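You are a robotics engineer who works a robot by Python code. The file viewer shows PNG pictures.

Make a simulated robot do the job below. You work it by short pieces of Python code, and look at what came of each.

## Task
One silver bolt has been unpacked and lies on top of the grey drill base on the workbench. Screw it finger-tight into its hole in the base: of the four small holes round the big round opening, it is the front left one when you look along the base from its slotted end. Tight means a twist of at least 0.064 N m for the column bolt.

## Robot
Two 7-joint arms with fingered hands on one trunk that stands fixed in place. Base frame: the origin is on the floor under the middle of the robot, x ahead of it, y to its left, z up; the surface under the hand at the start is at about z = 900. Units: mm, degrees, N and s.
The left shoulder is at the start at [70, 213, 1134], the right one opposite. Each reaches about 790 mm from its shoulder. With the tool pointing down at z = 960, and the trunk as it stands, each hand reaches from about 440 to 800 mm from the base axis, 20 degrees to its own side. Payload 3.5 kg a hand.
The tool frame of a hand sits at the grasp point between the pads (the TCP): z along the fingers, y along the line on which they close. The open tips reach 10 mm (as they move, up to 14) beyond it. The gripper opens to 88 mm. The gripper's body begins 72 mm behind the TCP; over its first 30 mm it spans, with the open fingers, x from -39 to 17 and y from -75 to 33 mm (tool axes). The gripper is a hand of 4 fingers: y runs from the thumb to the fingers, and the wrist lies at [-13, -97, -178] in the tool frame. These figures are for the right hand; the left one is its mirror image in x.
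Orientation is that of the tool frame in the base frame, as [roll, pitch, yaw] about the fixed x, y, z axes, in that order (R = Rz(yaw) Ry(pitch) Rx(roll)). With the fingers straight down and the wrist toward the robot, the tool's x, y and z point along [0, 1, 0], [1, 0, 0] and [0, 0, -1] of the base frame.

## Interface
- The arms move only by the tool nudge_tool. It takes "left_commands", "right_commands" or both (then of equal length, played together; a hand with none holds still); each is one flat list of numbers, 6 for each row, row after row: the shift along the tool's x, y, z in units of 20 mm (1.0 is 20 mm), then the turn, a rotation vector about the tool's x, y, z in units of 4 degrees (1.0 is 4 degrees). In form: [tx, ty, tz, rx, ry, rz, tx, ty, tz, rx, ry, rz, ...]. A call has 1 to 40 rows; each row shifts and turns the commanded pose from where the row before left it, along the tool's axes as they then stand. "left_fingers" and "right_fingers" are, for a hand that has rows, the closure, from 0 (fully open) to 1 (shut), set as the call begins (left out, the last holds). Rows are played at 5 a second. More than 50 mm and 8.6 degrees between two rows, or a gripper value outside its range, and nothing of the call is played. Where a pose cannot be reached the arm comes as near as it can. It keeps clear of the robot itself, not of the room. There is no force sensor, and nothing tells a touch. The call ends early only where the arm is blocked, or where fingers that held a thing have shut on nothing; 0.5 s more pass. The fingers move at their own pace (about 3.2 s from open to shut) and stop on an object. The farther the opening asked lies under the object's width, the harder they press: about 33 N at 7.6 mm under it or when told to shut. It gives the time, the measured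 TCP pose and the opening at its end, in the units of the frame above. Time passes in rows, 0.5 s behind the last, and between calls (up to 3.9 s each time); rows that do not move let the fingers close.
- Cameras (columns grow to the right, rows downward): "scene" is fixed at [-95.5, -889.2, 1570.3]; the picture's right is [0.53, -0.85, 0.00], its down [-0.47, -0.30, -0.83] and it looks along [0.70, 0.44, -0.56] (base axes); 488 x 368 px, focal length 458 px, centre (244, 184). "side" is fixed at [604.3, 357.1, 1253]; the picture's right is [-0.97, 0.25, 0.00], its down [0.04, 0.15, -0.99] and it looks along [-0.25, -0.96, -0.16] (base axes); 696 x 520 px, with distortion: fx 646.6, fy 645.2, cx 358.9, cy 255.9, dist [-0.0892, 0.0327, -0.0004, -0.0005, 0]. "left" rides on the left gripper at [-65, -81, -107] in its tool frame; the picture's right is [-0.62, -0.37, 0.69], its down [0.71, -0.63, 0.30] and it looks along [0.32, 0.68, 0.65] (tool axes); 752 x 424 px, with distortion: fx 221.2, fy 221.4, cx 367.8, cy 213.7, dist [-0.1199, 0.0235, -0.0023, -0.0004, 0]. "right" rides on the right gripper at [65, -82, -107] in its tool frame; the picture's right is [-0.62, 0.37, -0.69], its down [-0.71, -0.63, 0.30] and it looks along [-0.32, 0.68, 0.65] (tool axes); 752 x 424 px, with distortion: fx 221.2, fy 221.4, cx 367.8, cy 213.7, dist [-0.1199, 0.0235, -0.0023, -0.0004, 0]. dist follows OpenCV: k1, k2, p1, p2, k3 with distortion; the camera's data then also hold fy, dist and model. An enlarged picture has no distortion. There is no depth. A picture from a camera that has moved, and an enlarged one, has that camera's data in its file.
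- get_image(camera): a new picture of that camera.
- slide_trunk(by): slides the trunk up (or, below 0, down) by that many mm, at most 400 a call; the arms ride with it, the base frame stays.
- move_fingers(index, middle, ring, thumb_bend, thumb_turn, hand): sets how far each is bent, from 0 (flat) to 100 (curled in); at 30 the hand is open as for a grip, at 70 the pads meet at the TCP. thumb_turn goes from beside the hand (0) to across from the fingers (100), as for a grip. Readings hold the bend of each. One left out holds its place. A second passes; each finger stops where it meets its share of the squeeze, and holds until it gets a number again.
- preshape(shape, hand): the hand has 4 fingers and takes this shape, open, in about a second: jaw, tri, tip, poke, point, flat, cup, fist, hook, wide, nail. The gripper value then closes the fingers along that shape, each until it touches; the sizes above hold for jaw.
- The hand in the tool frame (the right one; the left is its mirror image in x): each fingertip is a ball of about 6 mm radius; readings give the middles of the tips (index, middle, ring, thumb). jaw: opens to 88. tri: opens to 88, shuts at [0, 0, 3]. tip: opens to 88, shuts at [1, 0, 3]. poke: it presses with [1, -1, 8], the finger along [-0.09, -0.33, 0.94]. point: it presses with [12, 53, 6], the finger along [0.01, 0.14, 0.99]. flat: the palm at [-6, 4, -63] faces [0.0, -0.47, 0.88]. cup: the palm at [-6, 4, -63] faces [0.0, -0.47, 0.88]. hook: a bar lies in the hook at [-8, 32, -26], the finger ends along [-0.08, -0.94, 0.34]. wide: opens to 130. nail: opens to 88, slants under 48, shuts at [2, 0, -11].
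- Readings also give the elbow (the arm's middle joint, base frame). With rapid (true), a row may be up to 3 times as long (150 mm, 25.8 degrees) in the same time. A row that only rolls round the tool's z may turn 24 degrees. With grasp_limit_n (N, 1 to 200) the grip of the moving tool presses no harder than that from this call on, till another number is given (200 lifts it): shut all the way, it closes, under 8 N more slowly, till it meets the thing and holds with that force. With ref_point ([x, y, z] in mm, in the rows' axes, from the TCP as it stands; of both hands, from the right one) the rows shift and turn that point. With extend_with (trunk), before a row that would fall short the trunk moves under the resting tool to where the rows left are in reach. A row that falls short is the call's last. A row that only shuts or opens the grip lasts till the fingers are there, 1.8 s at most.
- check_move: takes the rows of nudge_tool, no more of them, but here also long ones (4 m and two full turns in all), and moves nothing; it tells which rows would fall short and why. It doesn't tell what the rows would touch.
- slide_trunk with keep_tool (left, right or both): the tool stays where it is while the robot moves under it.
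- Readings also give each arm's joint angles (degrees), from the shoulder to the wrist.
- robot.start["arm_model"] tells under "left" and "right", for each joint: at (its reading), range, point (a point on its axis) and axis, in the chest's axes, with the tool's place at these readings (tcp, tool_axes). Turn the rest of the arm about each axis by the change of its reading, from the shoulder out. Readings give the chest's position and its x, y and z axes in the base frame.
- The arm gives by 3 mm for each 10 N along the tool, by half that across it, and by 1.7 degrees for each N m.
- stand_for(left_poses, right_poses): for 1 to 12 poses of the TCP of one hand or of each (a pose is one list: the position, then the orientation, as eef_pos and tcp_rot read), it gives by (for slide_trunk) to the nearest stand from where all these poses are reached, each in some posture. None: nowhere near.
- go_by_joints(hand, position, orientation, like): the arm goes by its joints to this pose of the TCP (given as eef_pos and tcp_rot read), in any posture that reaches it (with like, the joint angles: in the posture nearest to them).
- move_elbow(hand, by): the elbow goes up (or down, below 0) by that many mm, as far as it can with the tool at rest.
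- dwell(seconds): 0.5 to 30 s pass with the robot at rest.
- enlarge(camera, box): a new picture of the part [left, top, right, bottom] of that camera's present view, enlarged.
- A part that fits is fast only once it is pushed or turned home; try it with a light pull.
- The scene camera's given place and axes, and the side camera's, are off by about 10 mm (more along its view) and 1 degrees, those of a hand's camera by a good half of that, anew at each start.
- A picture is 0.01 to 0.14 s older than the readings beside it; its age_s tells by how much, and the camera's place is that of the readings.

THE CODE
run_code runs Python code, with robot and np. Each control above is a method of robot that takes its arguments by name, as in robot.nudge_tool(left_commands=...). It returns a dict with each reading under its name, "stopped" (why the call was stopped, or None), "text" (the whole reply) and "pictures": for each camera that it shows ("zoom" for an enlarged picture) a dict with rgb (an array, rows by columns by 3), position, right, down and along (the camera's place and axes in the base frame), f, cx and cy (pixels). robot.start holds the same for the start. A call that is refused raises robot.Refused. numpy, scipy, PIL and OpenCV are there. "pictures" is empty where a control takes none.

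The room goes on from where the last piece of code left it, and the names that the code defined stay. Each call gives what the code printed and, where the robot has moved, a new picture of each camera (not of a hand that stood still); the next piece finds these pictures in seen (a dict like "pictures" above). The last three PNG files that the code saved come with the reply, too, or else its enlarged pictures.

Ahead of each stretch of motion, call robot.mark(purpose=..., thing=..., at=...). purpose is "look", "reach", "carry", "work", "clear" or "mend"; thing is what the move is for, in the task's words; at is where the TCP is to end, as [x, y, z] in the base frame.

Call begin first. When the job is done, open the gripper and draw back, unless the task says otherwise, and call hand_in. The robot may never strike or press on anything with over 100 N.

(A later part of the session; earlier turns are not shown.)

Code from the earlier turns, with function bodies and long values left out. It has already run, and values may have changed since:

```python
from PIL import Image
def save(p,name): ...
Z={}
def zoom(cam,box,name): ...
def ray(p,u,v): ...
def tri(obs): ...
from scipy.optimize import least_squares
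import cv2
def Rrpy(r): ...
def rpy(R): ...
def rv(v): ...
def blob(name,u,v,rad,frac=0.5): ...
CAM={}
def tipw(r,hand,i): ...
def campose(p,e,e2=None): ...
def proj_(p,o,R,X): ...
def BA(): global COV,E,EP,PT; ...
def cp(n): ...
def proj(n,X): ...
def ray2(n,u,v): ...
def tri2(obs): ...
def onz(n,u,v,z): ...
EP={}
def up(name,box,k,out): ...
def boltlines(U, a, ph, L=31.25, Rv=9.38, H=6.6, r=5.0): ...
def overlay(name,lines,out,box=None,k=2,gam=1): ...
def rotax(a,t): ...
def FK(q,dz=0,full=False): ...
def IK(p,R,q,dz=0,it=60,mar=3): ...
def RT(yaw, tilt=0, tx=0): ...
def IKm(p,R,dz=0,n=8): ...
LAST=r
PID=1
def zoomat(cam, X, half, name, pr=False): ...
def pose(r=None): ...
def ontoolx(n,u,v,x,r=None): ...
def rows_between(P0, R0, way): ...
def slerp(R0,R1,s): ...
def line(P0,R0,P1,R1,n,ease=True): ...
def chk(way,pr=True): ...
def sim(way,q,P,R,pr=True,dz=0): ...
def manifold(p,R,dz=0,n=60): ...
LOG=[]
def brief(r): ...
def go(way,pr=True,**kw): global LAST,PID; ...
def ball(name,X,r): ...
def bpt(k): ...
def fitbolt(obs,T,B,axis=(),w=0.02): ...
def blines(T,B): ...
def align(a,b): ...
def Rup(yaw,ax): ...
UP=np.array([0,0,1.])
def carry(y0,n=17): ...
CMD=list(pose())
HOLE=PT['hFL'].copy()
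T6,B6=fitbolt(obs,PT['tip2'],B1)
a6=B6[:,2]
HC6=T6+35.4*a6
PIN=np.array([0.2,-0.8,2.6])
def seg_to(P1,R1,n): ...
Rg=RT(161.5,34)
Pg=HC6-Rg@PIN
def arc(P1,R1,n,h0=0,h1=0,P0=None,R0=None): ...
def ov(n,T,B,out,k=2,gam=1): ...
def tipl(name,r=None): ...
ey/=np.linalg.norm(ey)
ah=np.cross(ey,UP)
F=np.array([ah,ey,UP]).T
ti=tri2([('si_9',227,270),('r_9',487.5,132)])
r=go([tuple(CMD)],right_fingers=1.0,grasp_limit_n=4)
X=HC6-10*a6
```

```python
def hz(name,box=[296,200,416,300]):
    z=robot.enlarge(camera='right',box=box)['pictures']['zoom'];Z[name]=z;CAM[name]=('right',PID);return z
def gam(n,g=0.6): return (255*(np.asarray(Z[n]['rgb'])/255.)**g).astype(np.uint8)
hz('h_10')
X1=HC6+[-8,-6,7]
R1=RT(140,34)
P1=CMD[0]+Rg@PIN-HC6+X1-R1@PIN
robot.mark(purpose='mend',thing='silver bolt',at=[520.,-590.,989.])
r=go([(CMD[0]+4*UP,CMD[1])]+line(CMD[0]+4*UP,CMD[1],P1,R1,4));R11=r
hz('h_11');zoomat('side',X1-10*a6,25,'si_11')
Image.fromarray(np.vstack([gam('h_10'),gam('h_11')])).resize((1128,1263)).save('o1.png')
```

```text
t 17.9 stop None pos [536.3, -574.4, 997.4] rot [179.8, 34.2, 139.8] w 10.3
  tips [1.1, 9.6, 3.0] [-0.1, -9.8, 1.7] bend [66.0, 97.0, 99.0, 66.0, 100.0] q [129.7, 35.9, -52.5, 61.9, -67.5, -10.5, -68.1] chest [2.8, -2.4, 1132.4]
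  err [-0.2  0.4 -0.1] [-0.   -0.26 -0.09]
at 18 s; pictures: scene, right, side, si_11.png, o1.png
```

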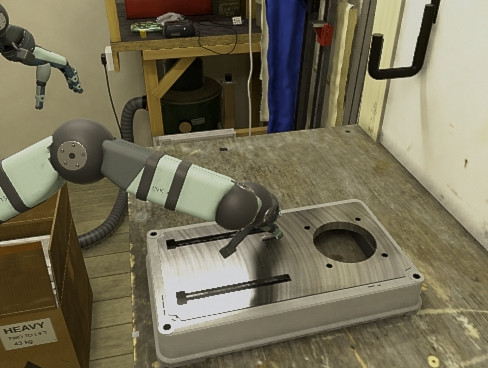

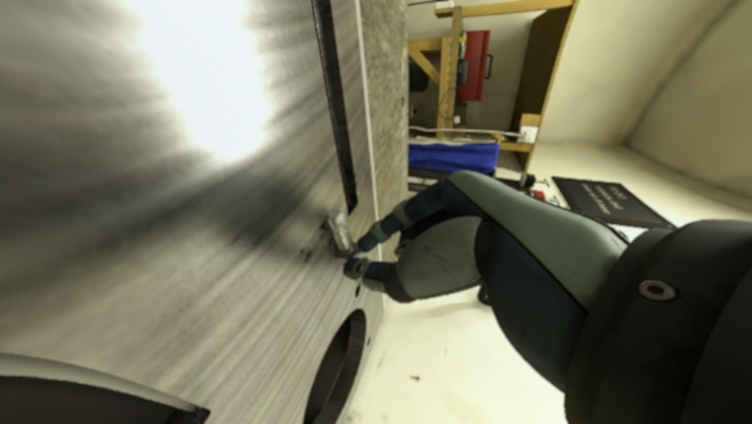

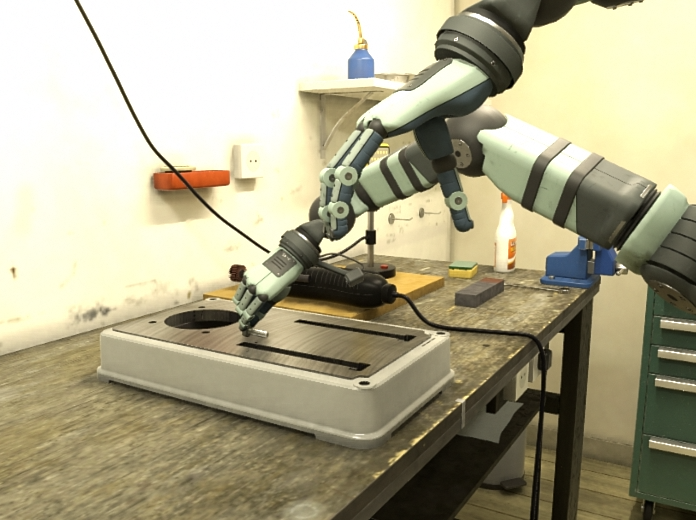

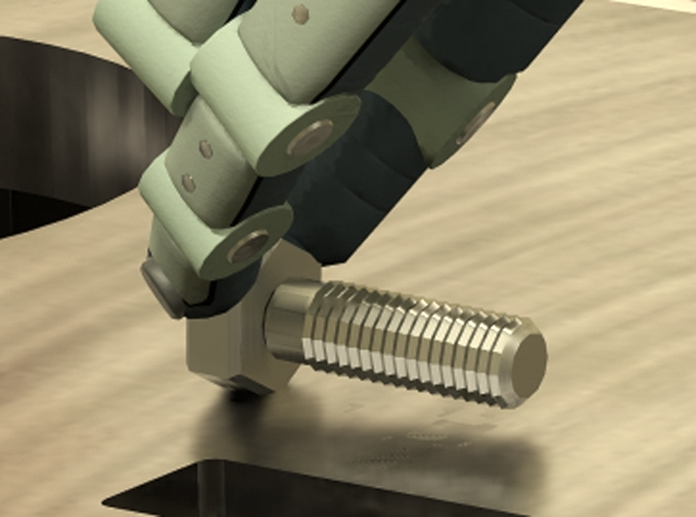

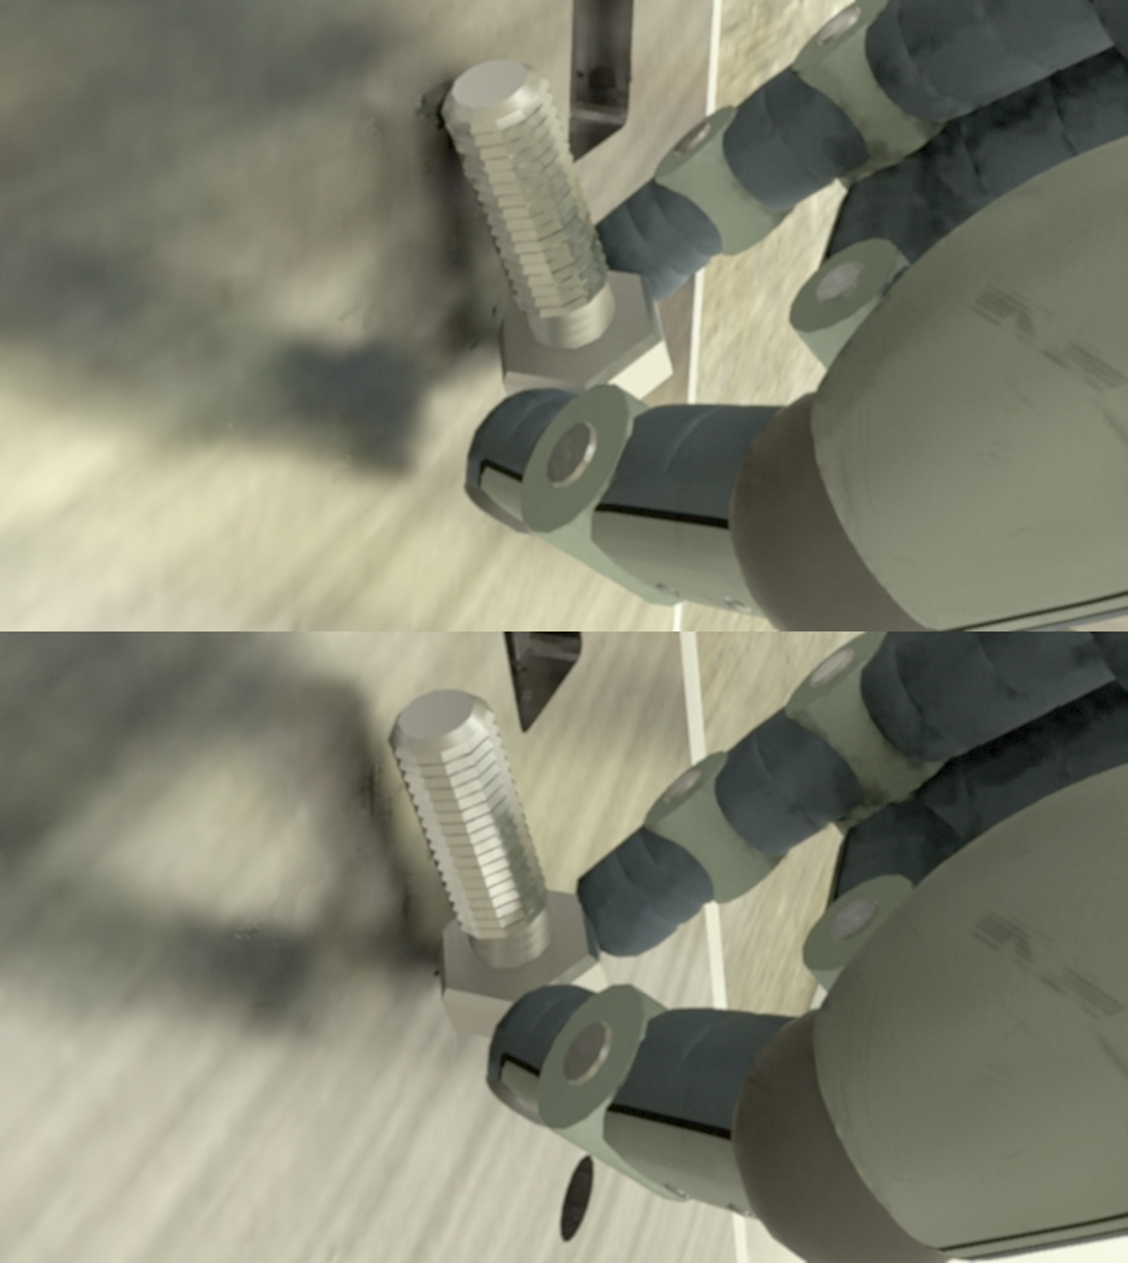

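```python
zoomat('scene',X1-10*a6-5*UP,20,'sc_11')
ov('si_11',None,None,'o1.png',2,0.7);overlay('h_11',tipl('h_11'),'o2.png',(220,20,560,360),4,0.6);ov('sc_11',None,None,'o3.png',3,0.6)
print(LAST['text'])
```

```text
time: 17.9
left_eef_pos: [460.6, -91.8, 1198.5]
left_tcp_rot: [-179.9, -0.1, 90.0]
left_gripper_width: 87.6
left_shape: jaw
left_bend: [30.0, 30.0, 30.0, 30.0, 97.0]
left_fingertips: [[-4.5, 49.3, 3.0], [8.8, 49.8, 2.9], [23.2, 49.6, 0.8], [-0.1, -50.2, 1.3]]
left_joint angles: [159.3, -13.6, 61.4, 74.7, 62.2, -39.4, 0.2]
left_elbow: [181.9, 119.3, 1393.8]
right_eef_pos: [536.3, -574.4, 997.4]
right_tcp_rot: [179.8, 34.2, 139.8]
right_gripper_width: 10.3
right_shape: tip
right_bend: [66.0, 97.0, 99.0, 66.0, 100.0]
right_fingertips: [[1.1, 9.6, 3.0], [-7.1, -4.0, -45.3], [-21.4, -5.3, -50.7], [-0.1, -9.8, 1.7]]
right_joint angles: [129.7, 35.9, -52.5, 61.9, -67.5, -10.5, -68.1]
right_elbow: [255.9, -403.7, 1262.1]
right joints allow a turn about the tool's z of: [210.0, -150.0]
trunk travel left (down, up): [-697.0, 143.0]
chest position: [2.8, -2.4, 1132.4]
chest axes: [[1.0, 0.0, -0.0024], [0.0, 1.0, 0.0022], [0.0024, -0.0022, 1.0]]
at 18 s; pictures: o1.png, o2.png, o3.png
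```

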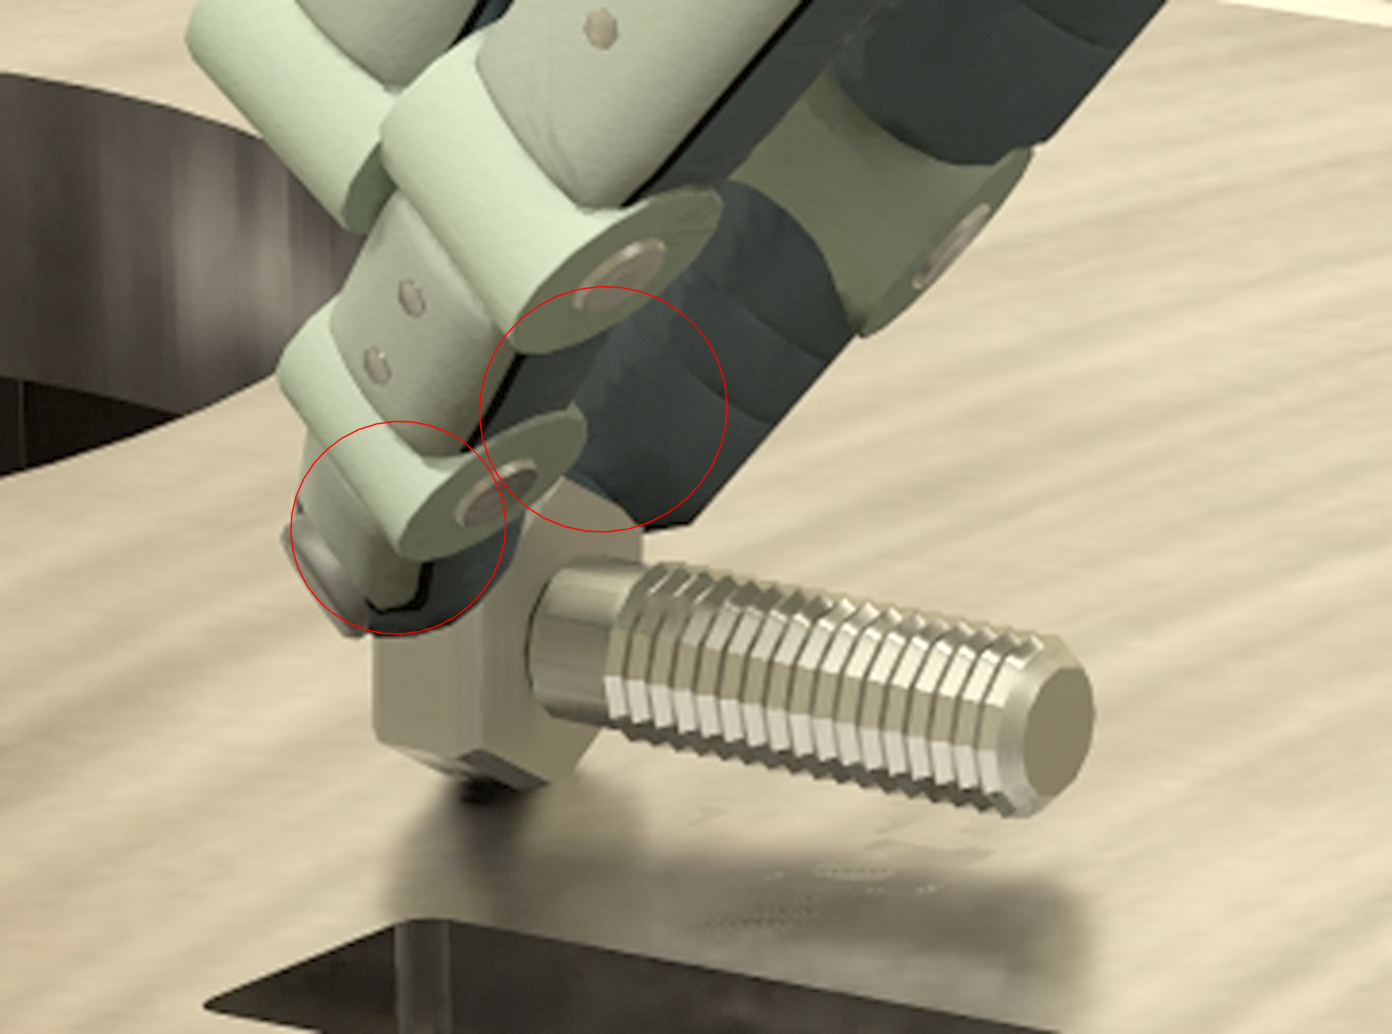

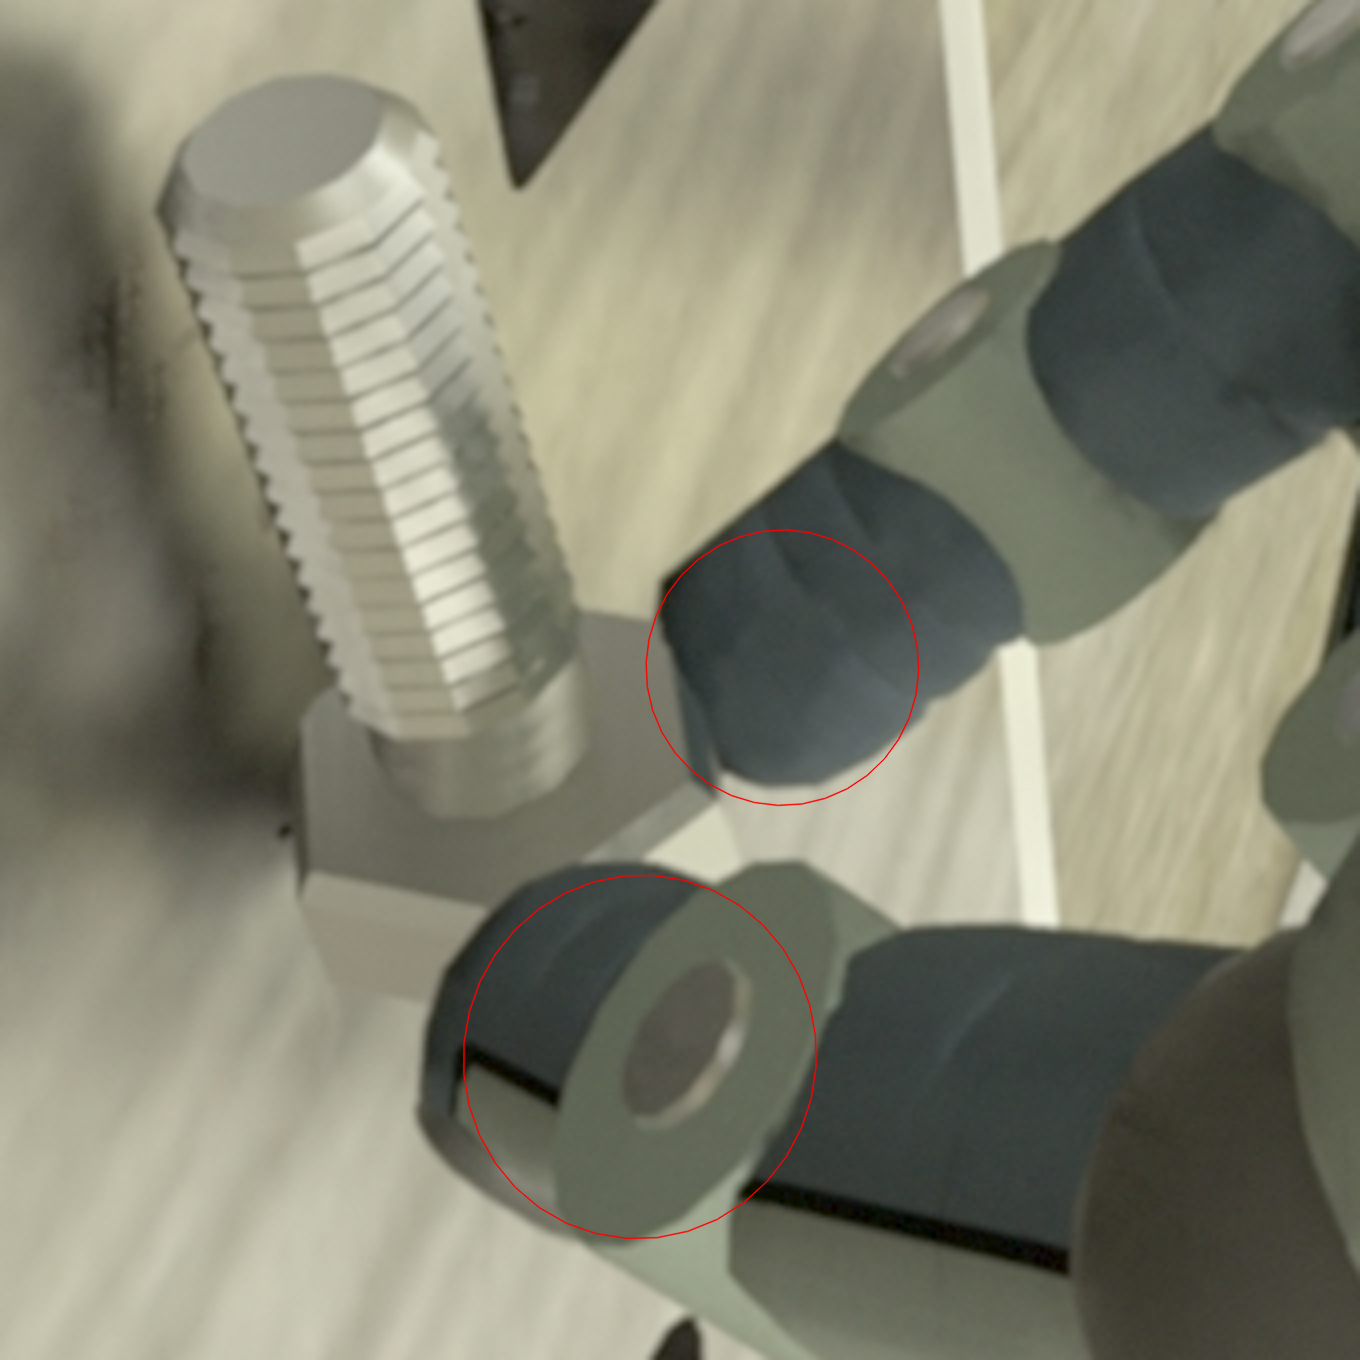

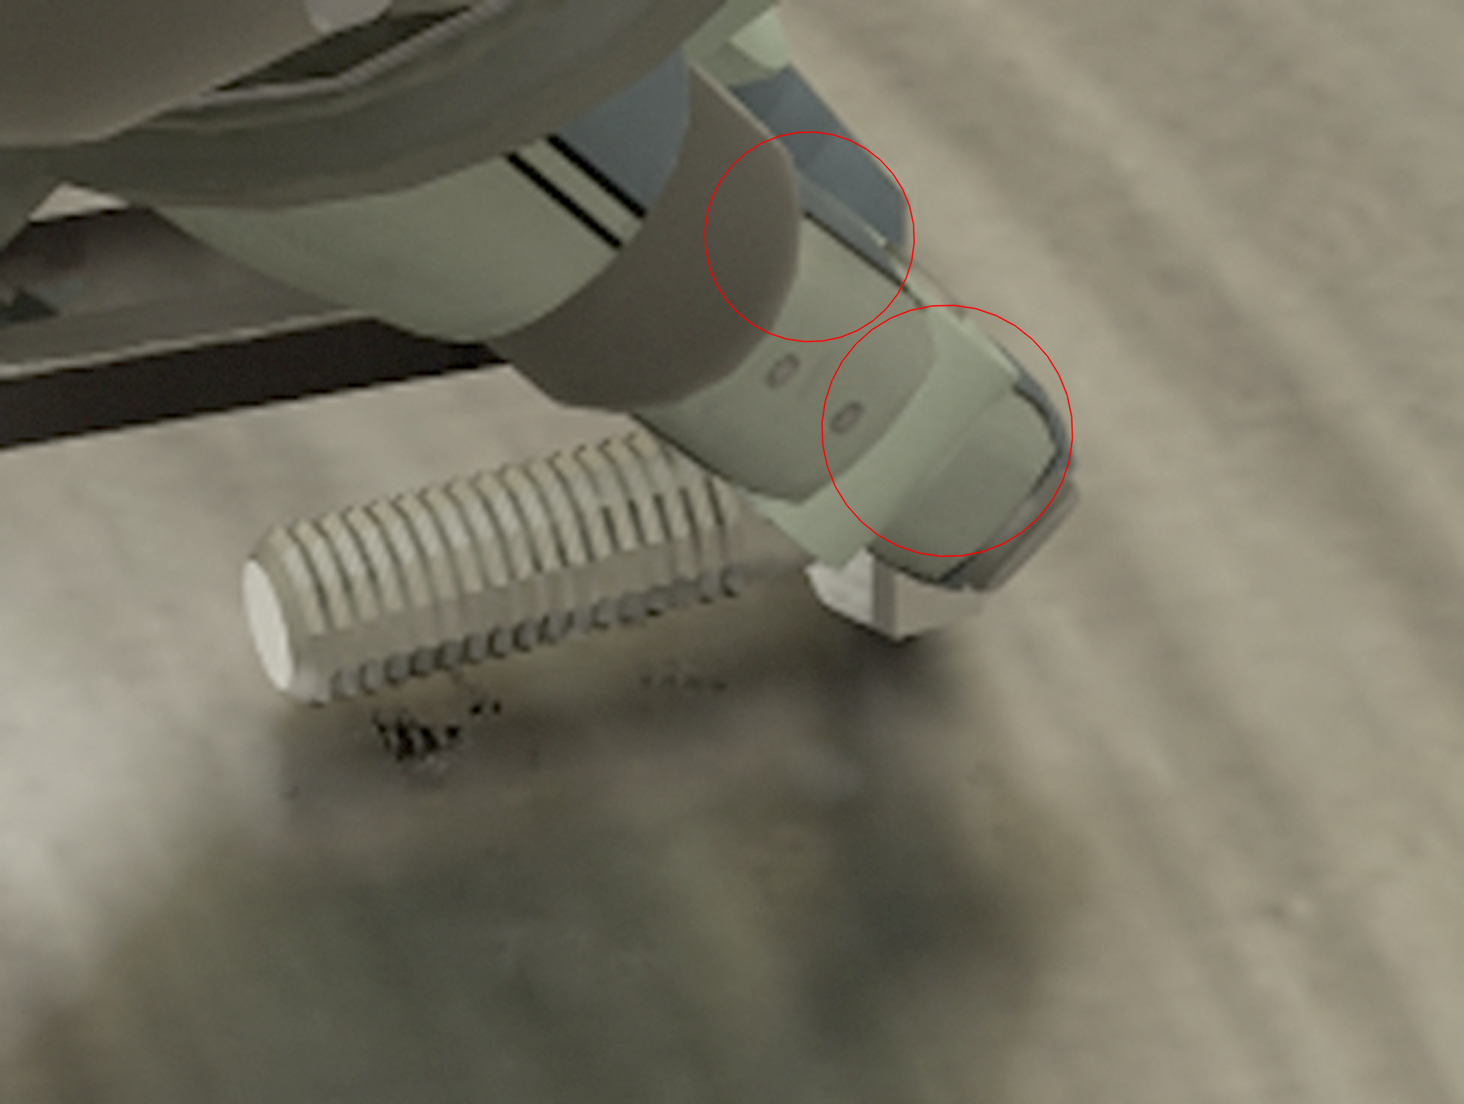

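```python
hh=lambda u,v:(220+u/4,20+v/4)
obs=[('si_11','tip',529,366.5),('sc_11','tip',89.7,207.7),('h_11','tip')+hh(284,139),
('si_11',(-2,0),227.5,379),('si_11',(-2,1),190,369),('si_11',(3,0),262,396),('h_11',(0,0))+hh(716,803),('h_11',(2,0))+hh(298,900),('h_11',(2,1))+hh(333,985),('sc_11',(2,0),298.5,212.7)]
T11,B11=fitbolt(obs,T6+[0,5,4],rv([0,0,-21])@B6)
a=B11[:,2];print(T11,np.degrees(np.arcsin(a[2])),np.degrees(np.arctan2(a[1],a[0])),'phase',np.degrees(np.arcsin(B11[2,1])),'head',T11+35.4*a)
P,R=pose()
for o in([('si_11',204,262),('h_11',)+hh(785,652),('sc_11',267.5,76)],[('si_11',311,204),('h_11',)+hh(608,1050),('sc_11',315,153)]):
    t=tri2(o);print(t,((t[0]-T11)@B11).round(1),((t[0]-P)@R).round(1))
for l in LOG: print(l[0]['time'],l[0]['right_gripper_width'],round(np.linalg.norm(np.subtract(l[0]['right_fingertips'][0],l[0]['right_fingertips'][3])),1))
```

```text
fit res [ 0.03  0.21 -0.35  0.08 -0.02  0.37 -0.23 -0.18 -0.48 -0.    0.72  0.73  0.34  0.38  0.11  0.23  0.09  0.02 -0.36 -0.19]
[ 509.52556144 -552.74220991  984.44064666] 3.297636803216903 -39.003798040317484 phase -1.7894069487301298 head [ 536.98950116 -574.9850843   986.47695554]
(array([ 542.76, -567.02,  994.64]), [0.17, 0.23, 0.32]) [  7.9 -10.1  35.3] [1.4 9.8 2.4]
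(array([ 529.62, -582.89,  995.42]), [0.51, 0.47, 0.33]) [ 9.3 10.5 35.2] [  0.8 -10.8   1.8]
4.7 33.7 45.1
6.2 24.4 39.2
8.1 11.7 24.9
11.4 0.0 13.2
13.5 28.6 41.1
14.4 22.2 35.2
15.5 12.8 28.5
17.9 10.3 19.5
at 18 s; pictures: none, as the robot has not moved
```

```python
ZS=HOLE[2]
for n,u,v in(('si_6',123,417),('si_6',236,372),('si_6',696,457),('si_6',640,516),('si_holes',125,229),('si_holes',510,206),('sc_holes',87,163),('sc_holes',215,81),('sc_holes',399,198),('sc_holes',272,284)):
    print(n,onz(n,u,v,ZS).round(1))
BC=np.mean([PT[k] for k in('hFL','hFR','hBL','hBR')],0);print(BC,np.linalg.norm(onz('sc_holes',87,163,ZS)-BC))
```

```text
si_6 [ 555.9 -537.6  977.8]
si_6 [ 543.6 -550.3  977.8]
si_6 [ 501.  -509.8  977.8]
si_6 [ 508.8 -492.3  977.8]
si_holes [ 659.9 -689.5  977.8]
si_holes [ 535.4 -687.4  977.8]
sc_holes [ 572.7 -635.5  977.8]
sc_holes [ 650.7 -659.5  977.8]
sc_holes [ 619.1 -750.9  977.8]
sc_holes [ 545.4 -725.6  977.8]
[ 597.69589674 -692.58263782  977.80952819] 62.318899903148996
at 18 s; pictures: none, as the robot has not moved
```

```python
def frame(B):
    a=B[:,2];ey=np.cross(UP,a);ey/=np.linalg.norm(ey);return np.cross(ey,UP),ey
ah,ey=frame(B11);HC11=T11+35.4*B11[:,2]
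mid=np.array([536.4,-574.7,995.0])
Q=rv(-11*ah);print('index dir z after',(Q@ey)[2])
PIN=np.array([0.6,-0.3,2.4])
R1=Q@CMD[1];P1=CMD[0]+CMD[1]@PIN+(HC11+1.2*UP-mid)-R1@PIN
way=[tuple(CMD)]+line(CMD[0],CMD[1],P1,R1,4)
chk(way)
r=go(way,right_fingers=0.73);R12=r
X=HC11-10*ah
zoomat('side',X,25,'si_12');hz('h_12');zoomat('scene',X,20,'sc_12')
def trio(k,T=None,B=None,g=0.65):
    L=lambda n:(blines(T,B) if T is not None else [])+tipl(n)
    overlay('si_%s'%k,L('si_%s'%k),'o1.png',None,2,0.8);overlay('h_%s'%k,L('h_%s'%k),'o2.png',(160,0,600,421),3,g);overlay('sc_%s'%k,L('sc_%s'%k),'o3.png',None,2,g)
trio(12,T11,B11)
```

```text
index dir z after -0.19080899537654486
every row is in reach
t 20.2 stop None pos [536.2, -574.0, 990.9] rot [-167.1, 33.7, 147.3] w 25.4
  tips [-0.1, 18.2, 3.2] [-0.3, -18.8, 1.3] bend [59.0, 93.0, 95.0, 59.0, 100.0] q [127.5, 28.1, -56.3, 65.2, -63.1, -11.0, -69.4] chest [3.7, -2.0, 1132.3]
  err [-1.2  0.8  0.8] [ 0.11 -0.33  0.11]
at 20 s; pictures: scene, right, side, o1.png, o2.png, o3.png
```

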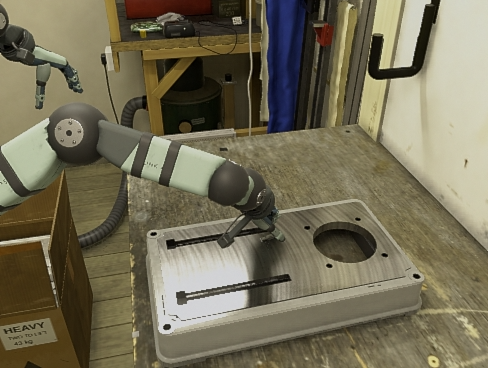

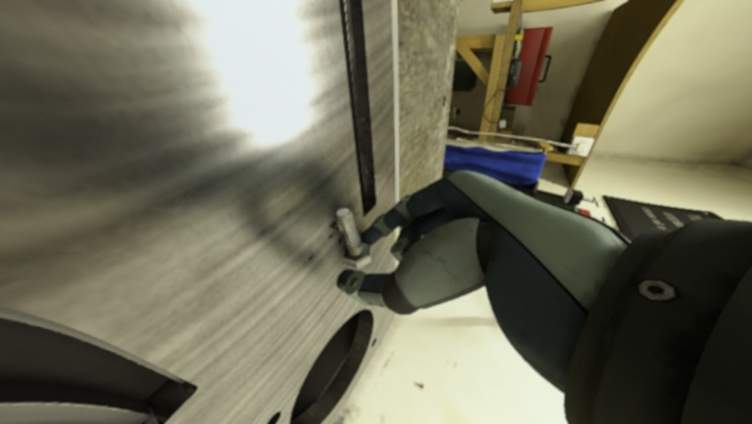

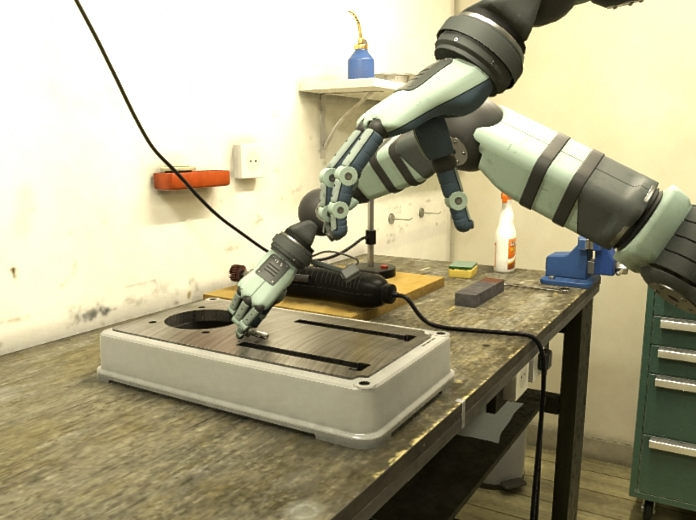

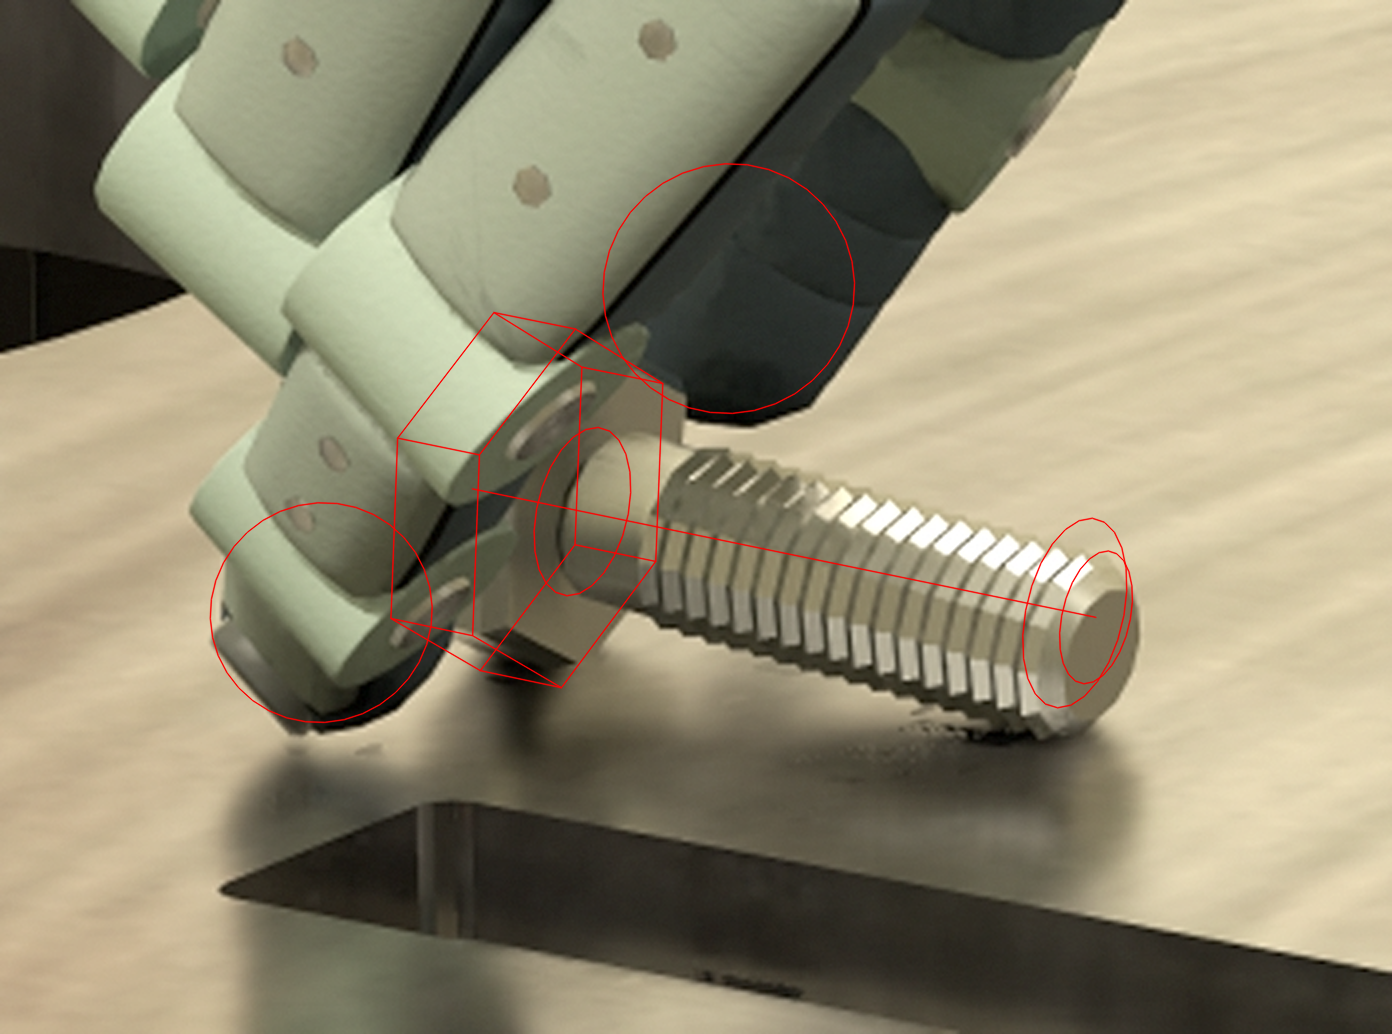

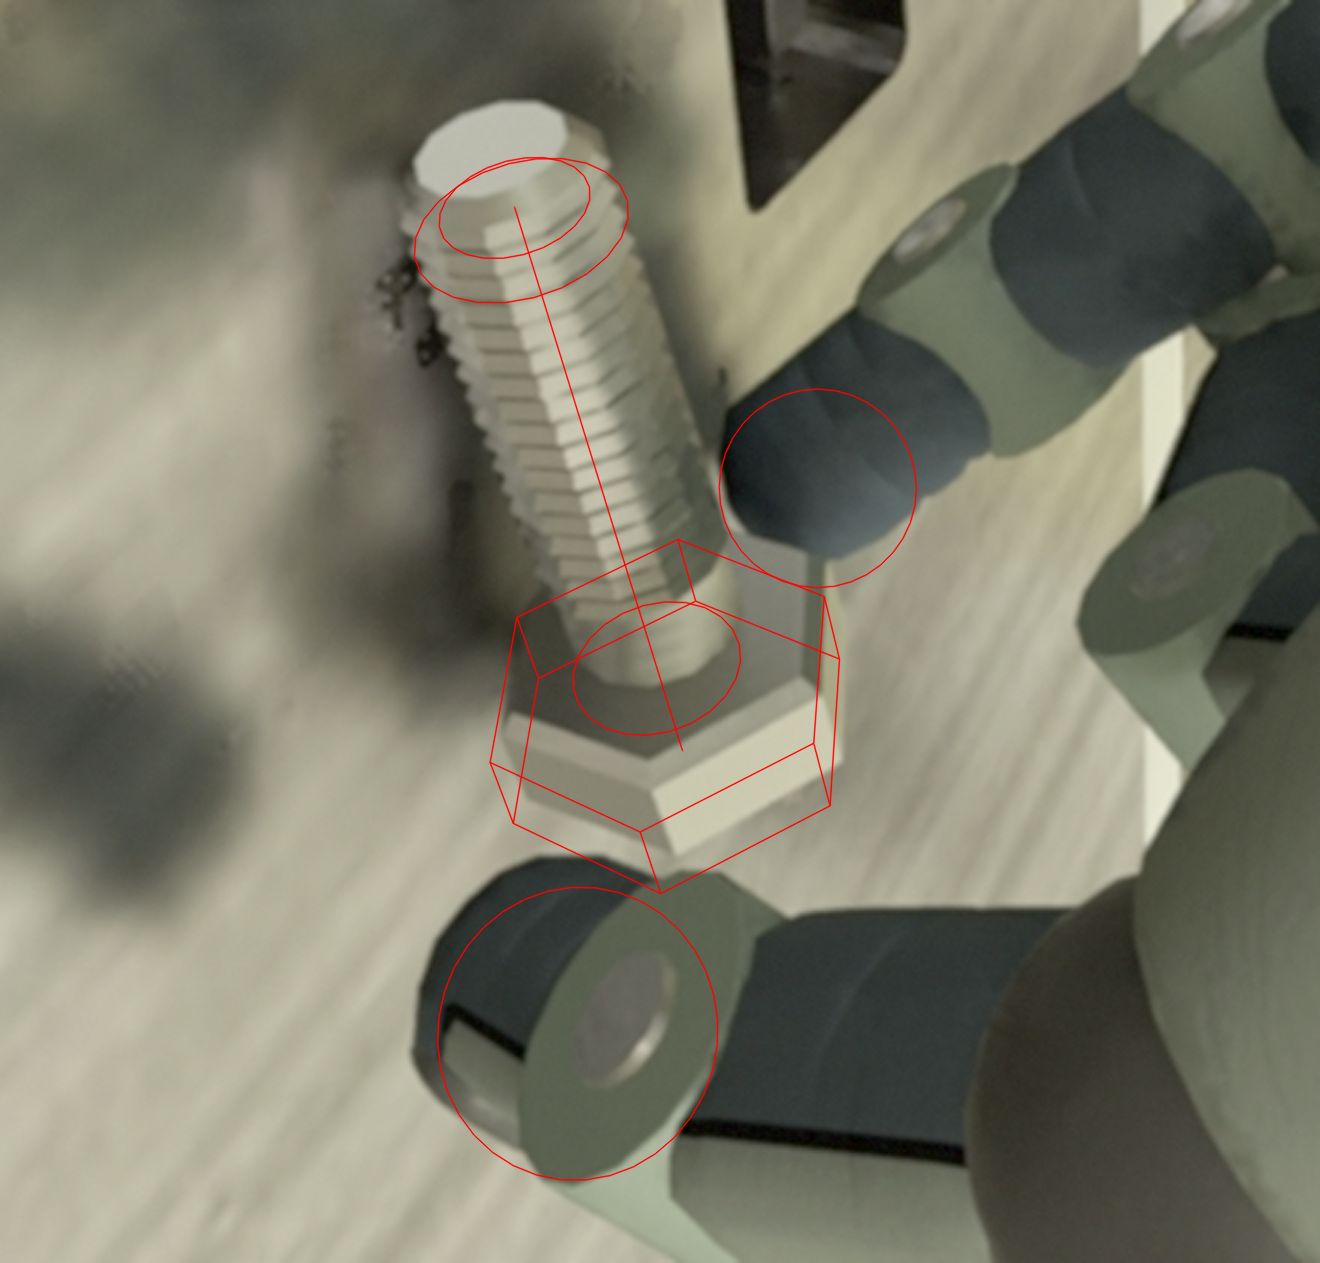

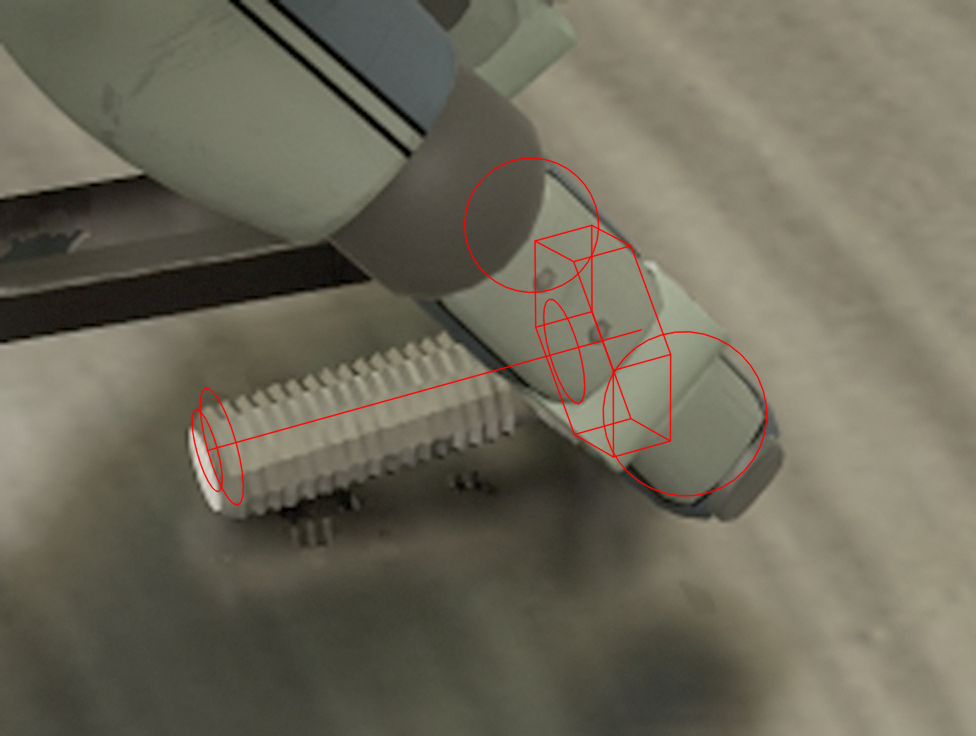

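```python
h3=lambda u,v:(160+u/3,v/3)
def fitbolt(obs,T,B,axis=(),w=0.02,rest=False,pr=True):
    hk=[CAM[n] for n,*_ in list(obs)+list(axis) if CAM[n][0]=='right']
    hk=hk[0] if hk else None
    def res(x):
        if hk: EP[hk]=np.r_[x[6:9],0,0,0]
        T1=T+x[:3];B1=B@rv(x[3:6]);r=list(x[:6]*w)+list(x[6:9]/0.7)
        for n,k,u,v in obs:
            o,R=cp(n);X=T1+B1@bpt(k) if not isinstance(k,np.ndarray) else k
            q,d=proj_(Z[n],o,R,X);r+=list((q-[u,v])*d/Z[n]['f']/0.2)
        for n,u,v,rad in axis:
            o,d=ray2(n,u,v);nn=np.cross(d,B1[:,2]);nn/=np.linalg.norm(nn);dd=(T1-o)@nn;r.append(((abs(dd)-rad) if rad else dd)/0.15)
        if rest: r+=[(T1[2]-ZS-4.55)/0.1,(B1[2,2]-0.1165)/0.002,B1[2,1]/0.01]
        return np.array(r)
    s=least_squares(res,np.zeros(9));res(s.x)
    T1,B1=T+s.x[:3],B@rv(s.x[3:6]);a=B1[:,2]
    if pr:
        print('fit res',(s.fun[9:]*0.2).round(2),'cam',s.x[6:].round(2))
        print('tip',T1.round(2),'elev',np.degrees(np.arcsin(a[2])).round(1),'az',np.degrees(np.arctan2(a[1],a[0])).round(1),'phase',np.degrees(np.arctan2(-B1[2,1],B1[2,0])).round(1),'head',(T1+35.4*a).round(2))
    return T1,B1
obs=[('si_12','tip',551.5,327.5),('sc_12','tip',103.5,234.5),('h_12','tip')+h3(491,149),('h_12',(0,0))+h3(821,699),('h_12',(0,1))+h3(842,762),('h_12',(1,0))+h3(652,791),('h_12',(1,1))+h3(676,855),('h_12',(2,0))+h3(501,728),('h_12',(-1,0))+h3(825,553),('si_12',(1,0),339,194)]
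T12,B12=fitbolt(obs,T11,B11,rest=True)
def tipsrel(oi,ot,T,B):
    ah,ey=frame(B);HC=T+35.4*B[:,2];out=[]
    for o in(oi,ot):
        t=tri2(o);print(t,'level',((t[0]-HC)@np.array([ah,ey,UP]).T).round(1),'bolt',((t[0]-T)@B).round(1));out.append(t[0])
    return out
ti,tt=tipsrel([('si_12',171,311),('h_12',)+h3(822,458)],[('si_12',369,151),('h_12',)+h3(558,1002),('sc_12',348,219)],T12,B12)
```

```text
fit res [-0.09  0.09 -0.27  0.11  0.01  0.16  0.01 -0.21 -0.   -0.05 -0.08 -0.07 -0.04 -0.01 -0.09  0.21  0.14  0.1  -0.11 -0.2  -0.01 -0.05 -0.11] cam [-0.66  1.71 -0.03]
tip [ 509.33 -552.57  982.35] elev 6.7 az -39.4 phase 0.3 head [ 536.51 -574.88  986.45]
(array([ 547.9 , -561.88,  984.67]), [0.3, 0.3]) level [ 0.6 17.3 -1.8] bolt [ -1.9 -17.3  35.7]
(array([ 524.43, -590.1 ,  992.17]), [0.22, 0.32, 0.31]) level [  0.3 -19.4   5.7] bolt [ 5.7 19.4 36.4]
at 20 s; pictures: none, as the robot has not moved
```

```python
ah,ey=frame(B12);HC12=T12+35.4*B12[:,2]
P1=CMD[0]-0.7*UP+0.3*ey-0.2*ah
r=go([(P1,CMD[1])]*6,right_fingers=1.0,grasp_limit_n=4);hz('h_13');zoomat('side',HC12-10*ah,25,'si_13')
def dwell(s):
    global LAST,PID
    r=robot.dwell(seconds=s);LAST=r;PID+=1;brief(r);return r
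dwell(1.0);hz('h_14');zoomat('side',HC12-10*ah,25,'si_14')
def strip(names,out,box=None,k=1,g=0.65):
    ims=[gam(n,g) for n in names]
    if box: ims=[a[box[1]:box[3],box[0]:box[2]] for a in ims]
    a=np.hstack(ims);Image.fromarray(cv2.resize(a,None,fx=k,fy=k,interpolation=cv2.INTER_CUBIC)).save(out)
strip(['h_12','h_13','h_14'],'o1.png',(250,0,530,400),2);strip(['si_12','si_13','si_14'],'o2.png',(80,60,600,420),1.2,0.8)
```

```text
t 22.1 stop None pos [537.3, -572.9, 990.4] rot [-166.9, 33.5, 147.3] w 17.5
  tips [-0.1, 13.6, 3.3] [0.1, -13.0, 1.5] bend [64.0, 98.0, 99.0, 63.0, 100.0] q [127.3, 27.9, -56.2, 65.1, -63.0, -11.0, -69.4] chest [3.6, -1.9, 1132.3]
  err [-0.1  1.5  1. ] [ 0.08 -0.07  0.  ]
t 23.1 stop None pos [537.3, -572.9, 990.4] rot [-166.9, 33.5, 147.3] w 17.5
  tips [-0.1, 13.6, 3.3] [0.1, -13.0, 1.5] bend [64.0, 98.0, 99.0, 63.0, 100.0] q [127.3, 27.9, -56.2, 65.1, -63.0, -11.0, -69.4] chest [3.6, -1.9, 1132.3]
at 23 s; pictures: scene, right, side, si_14.png, o1.png, o2.png
```

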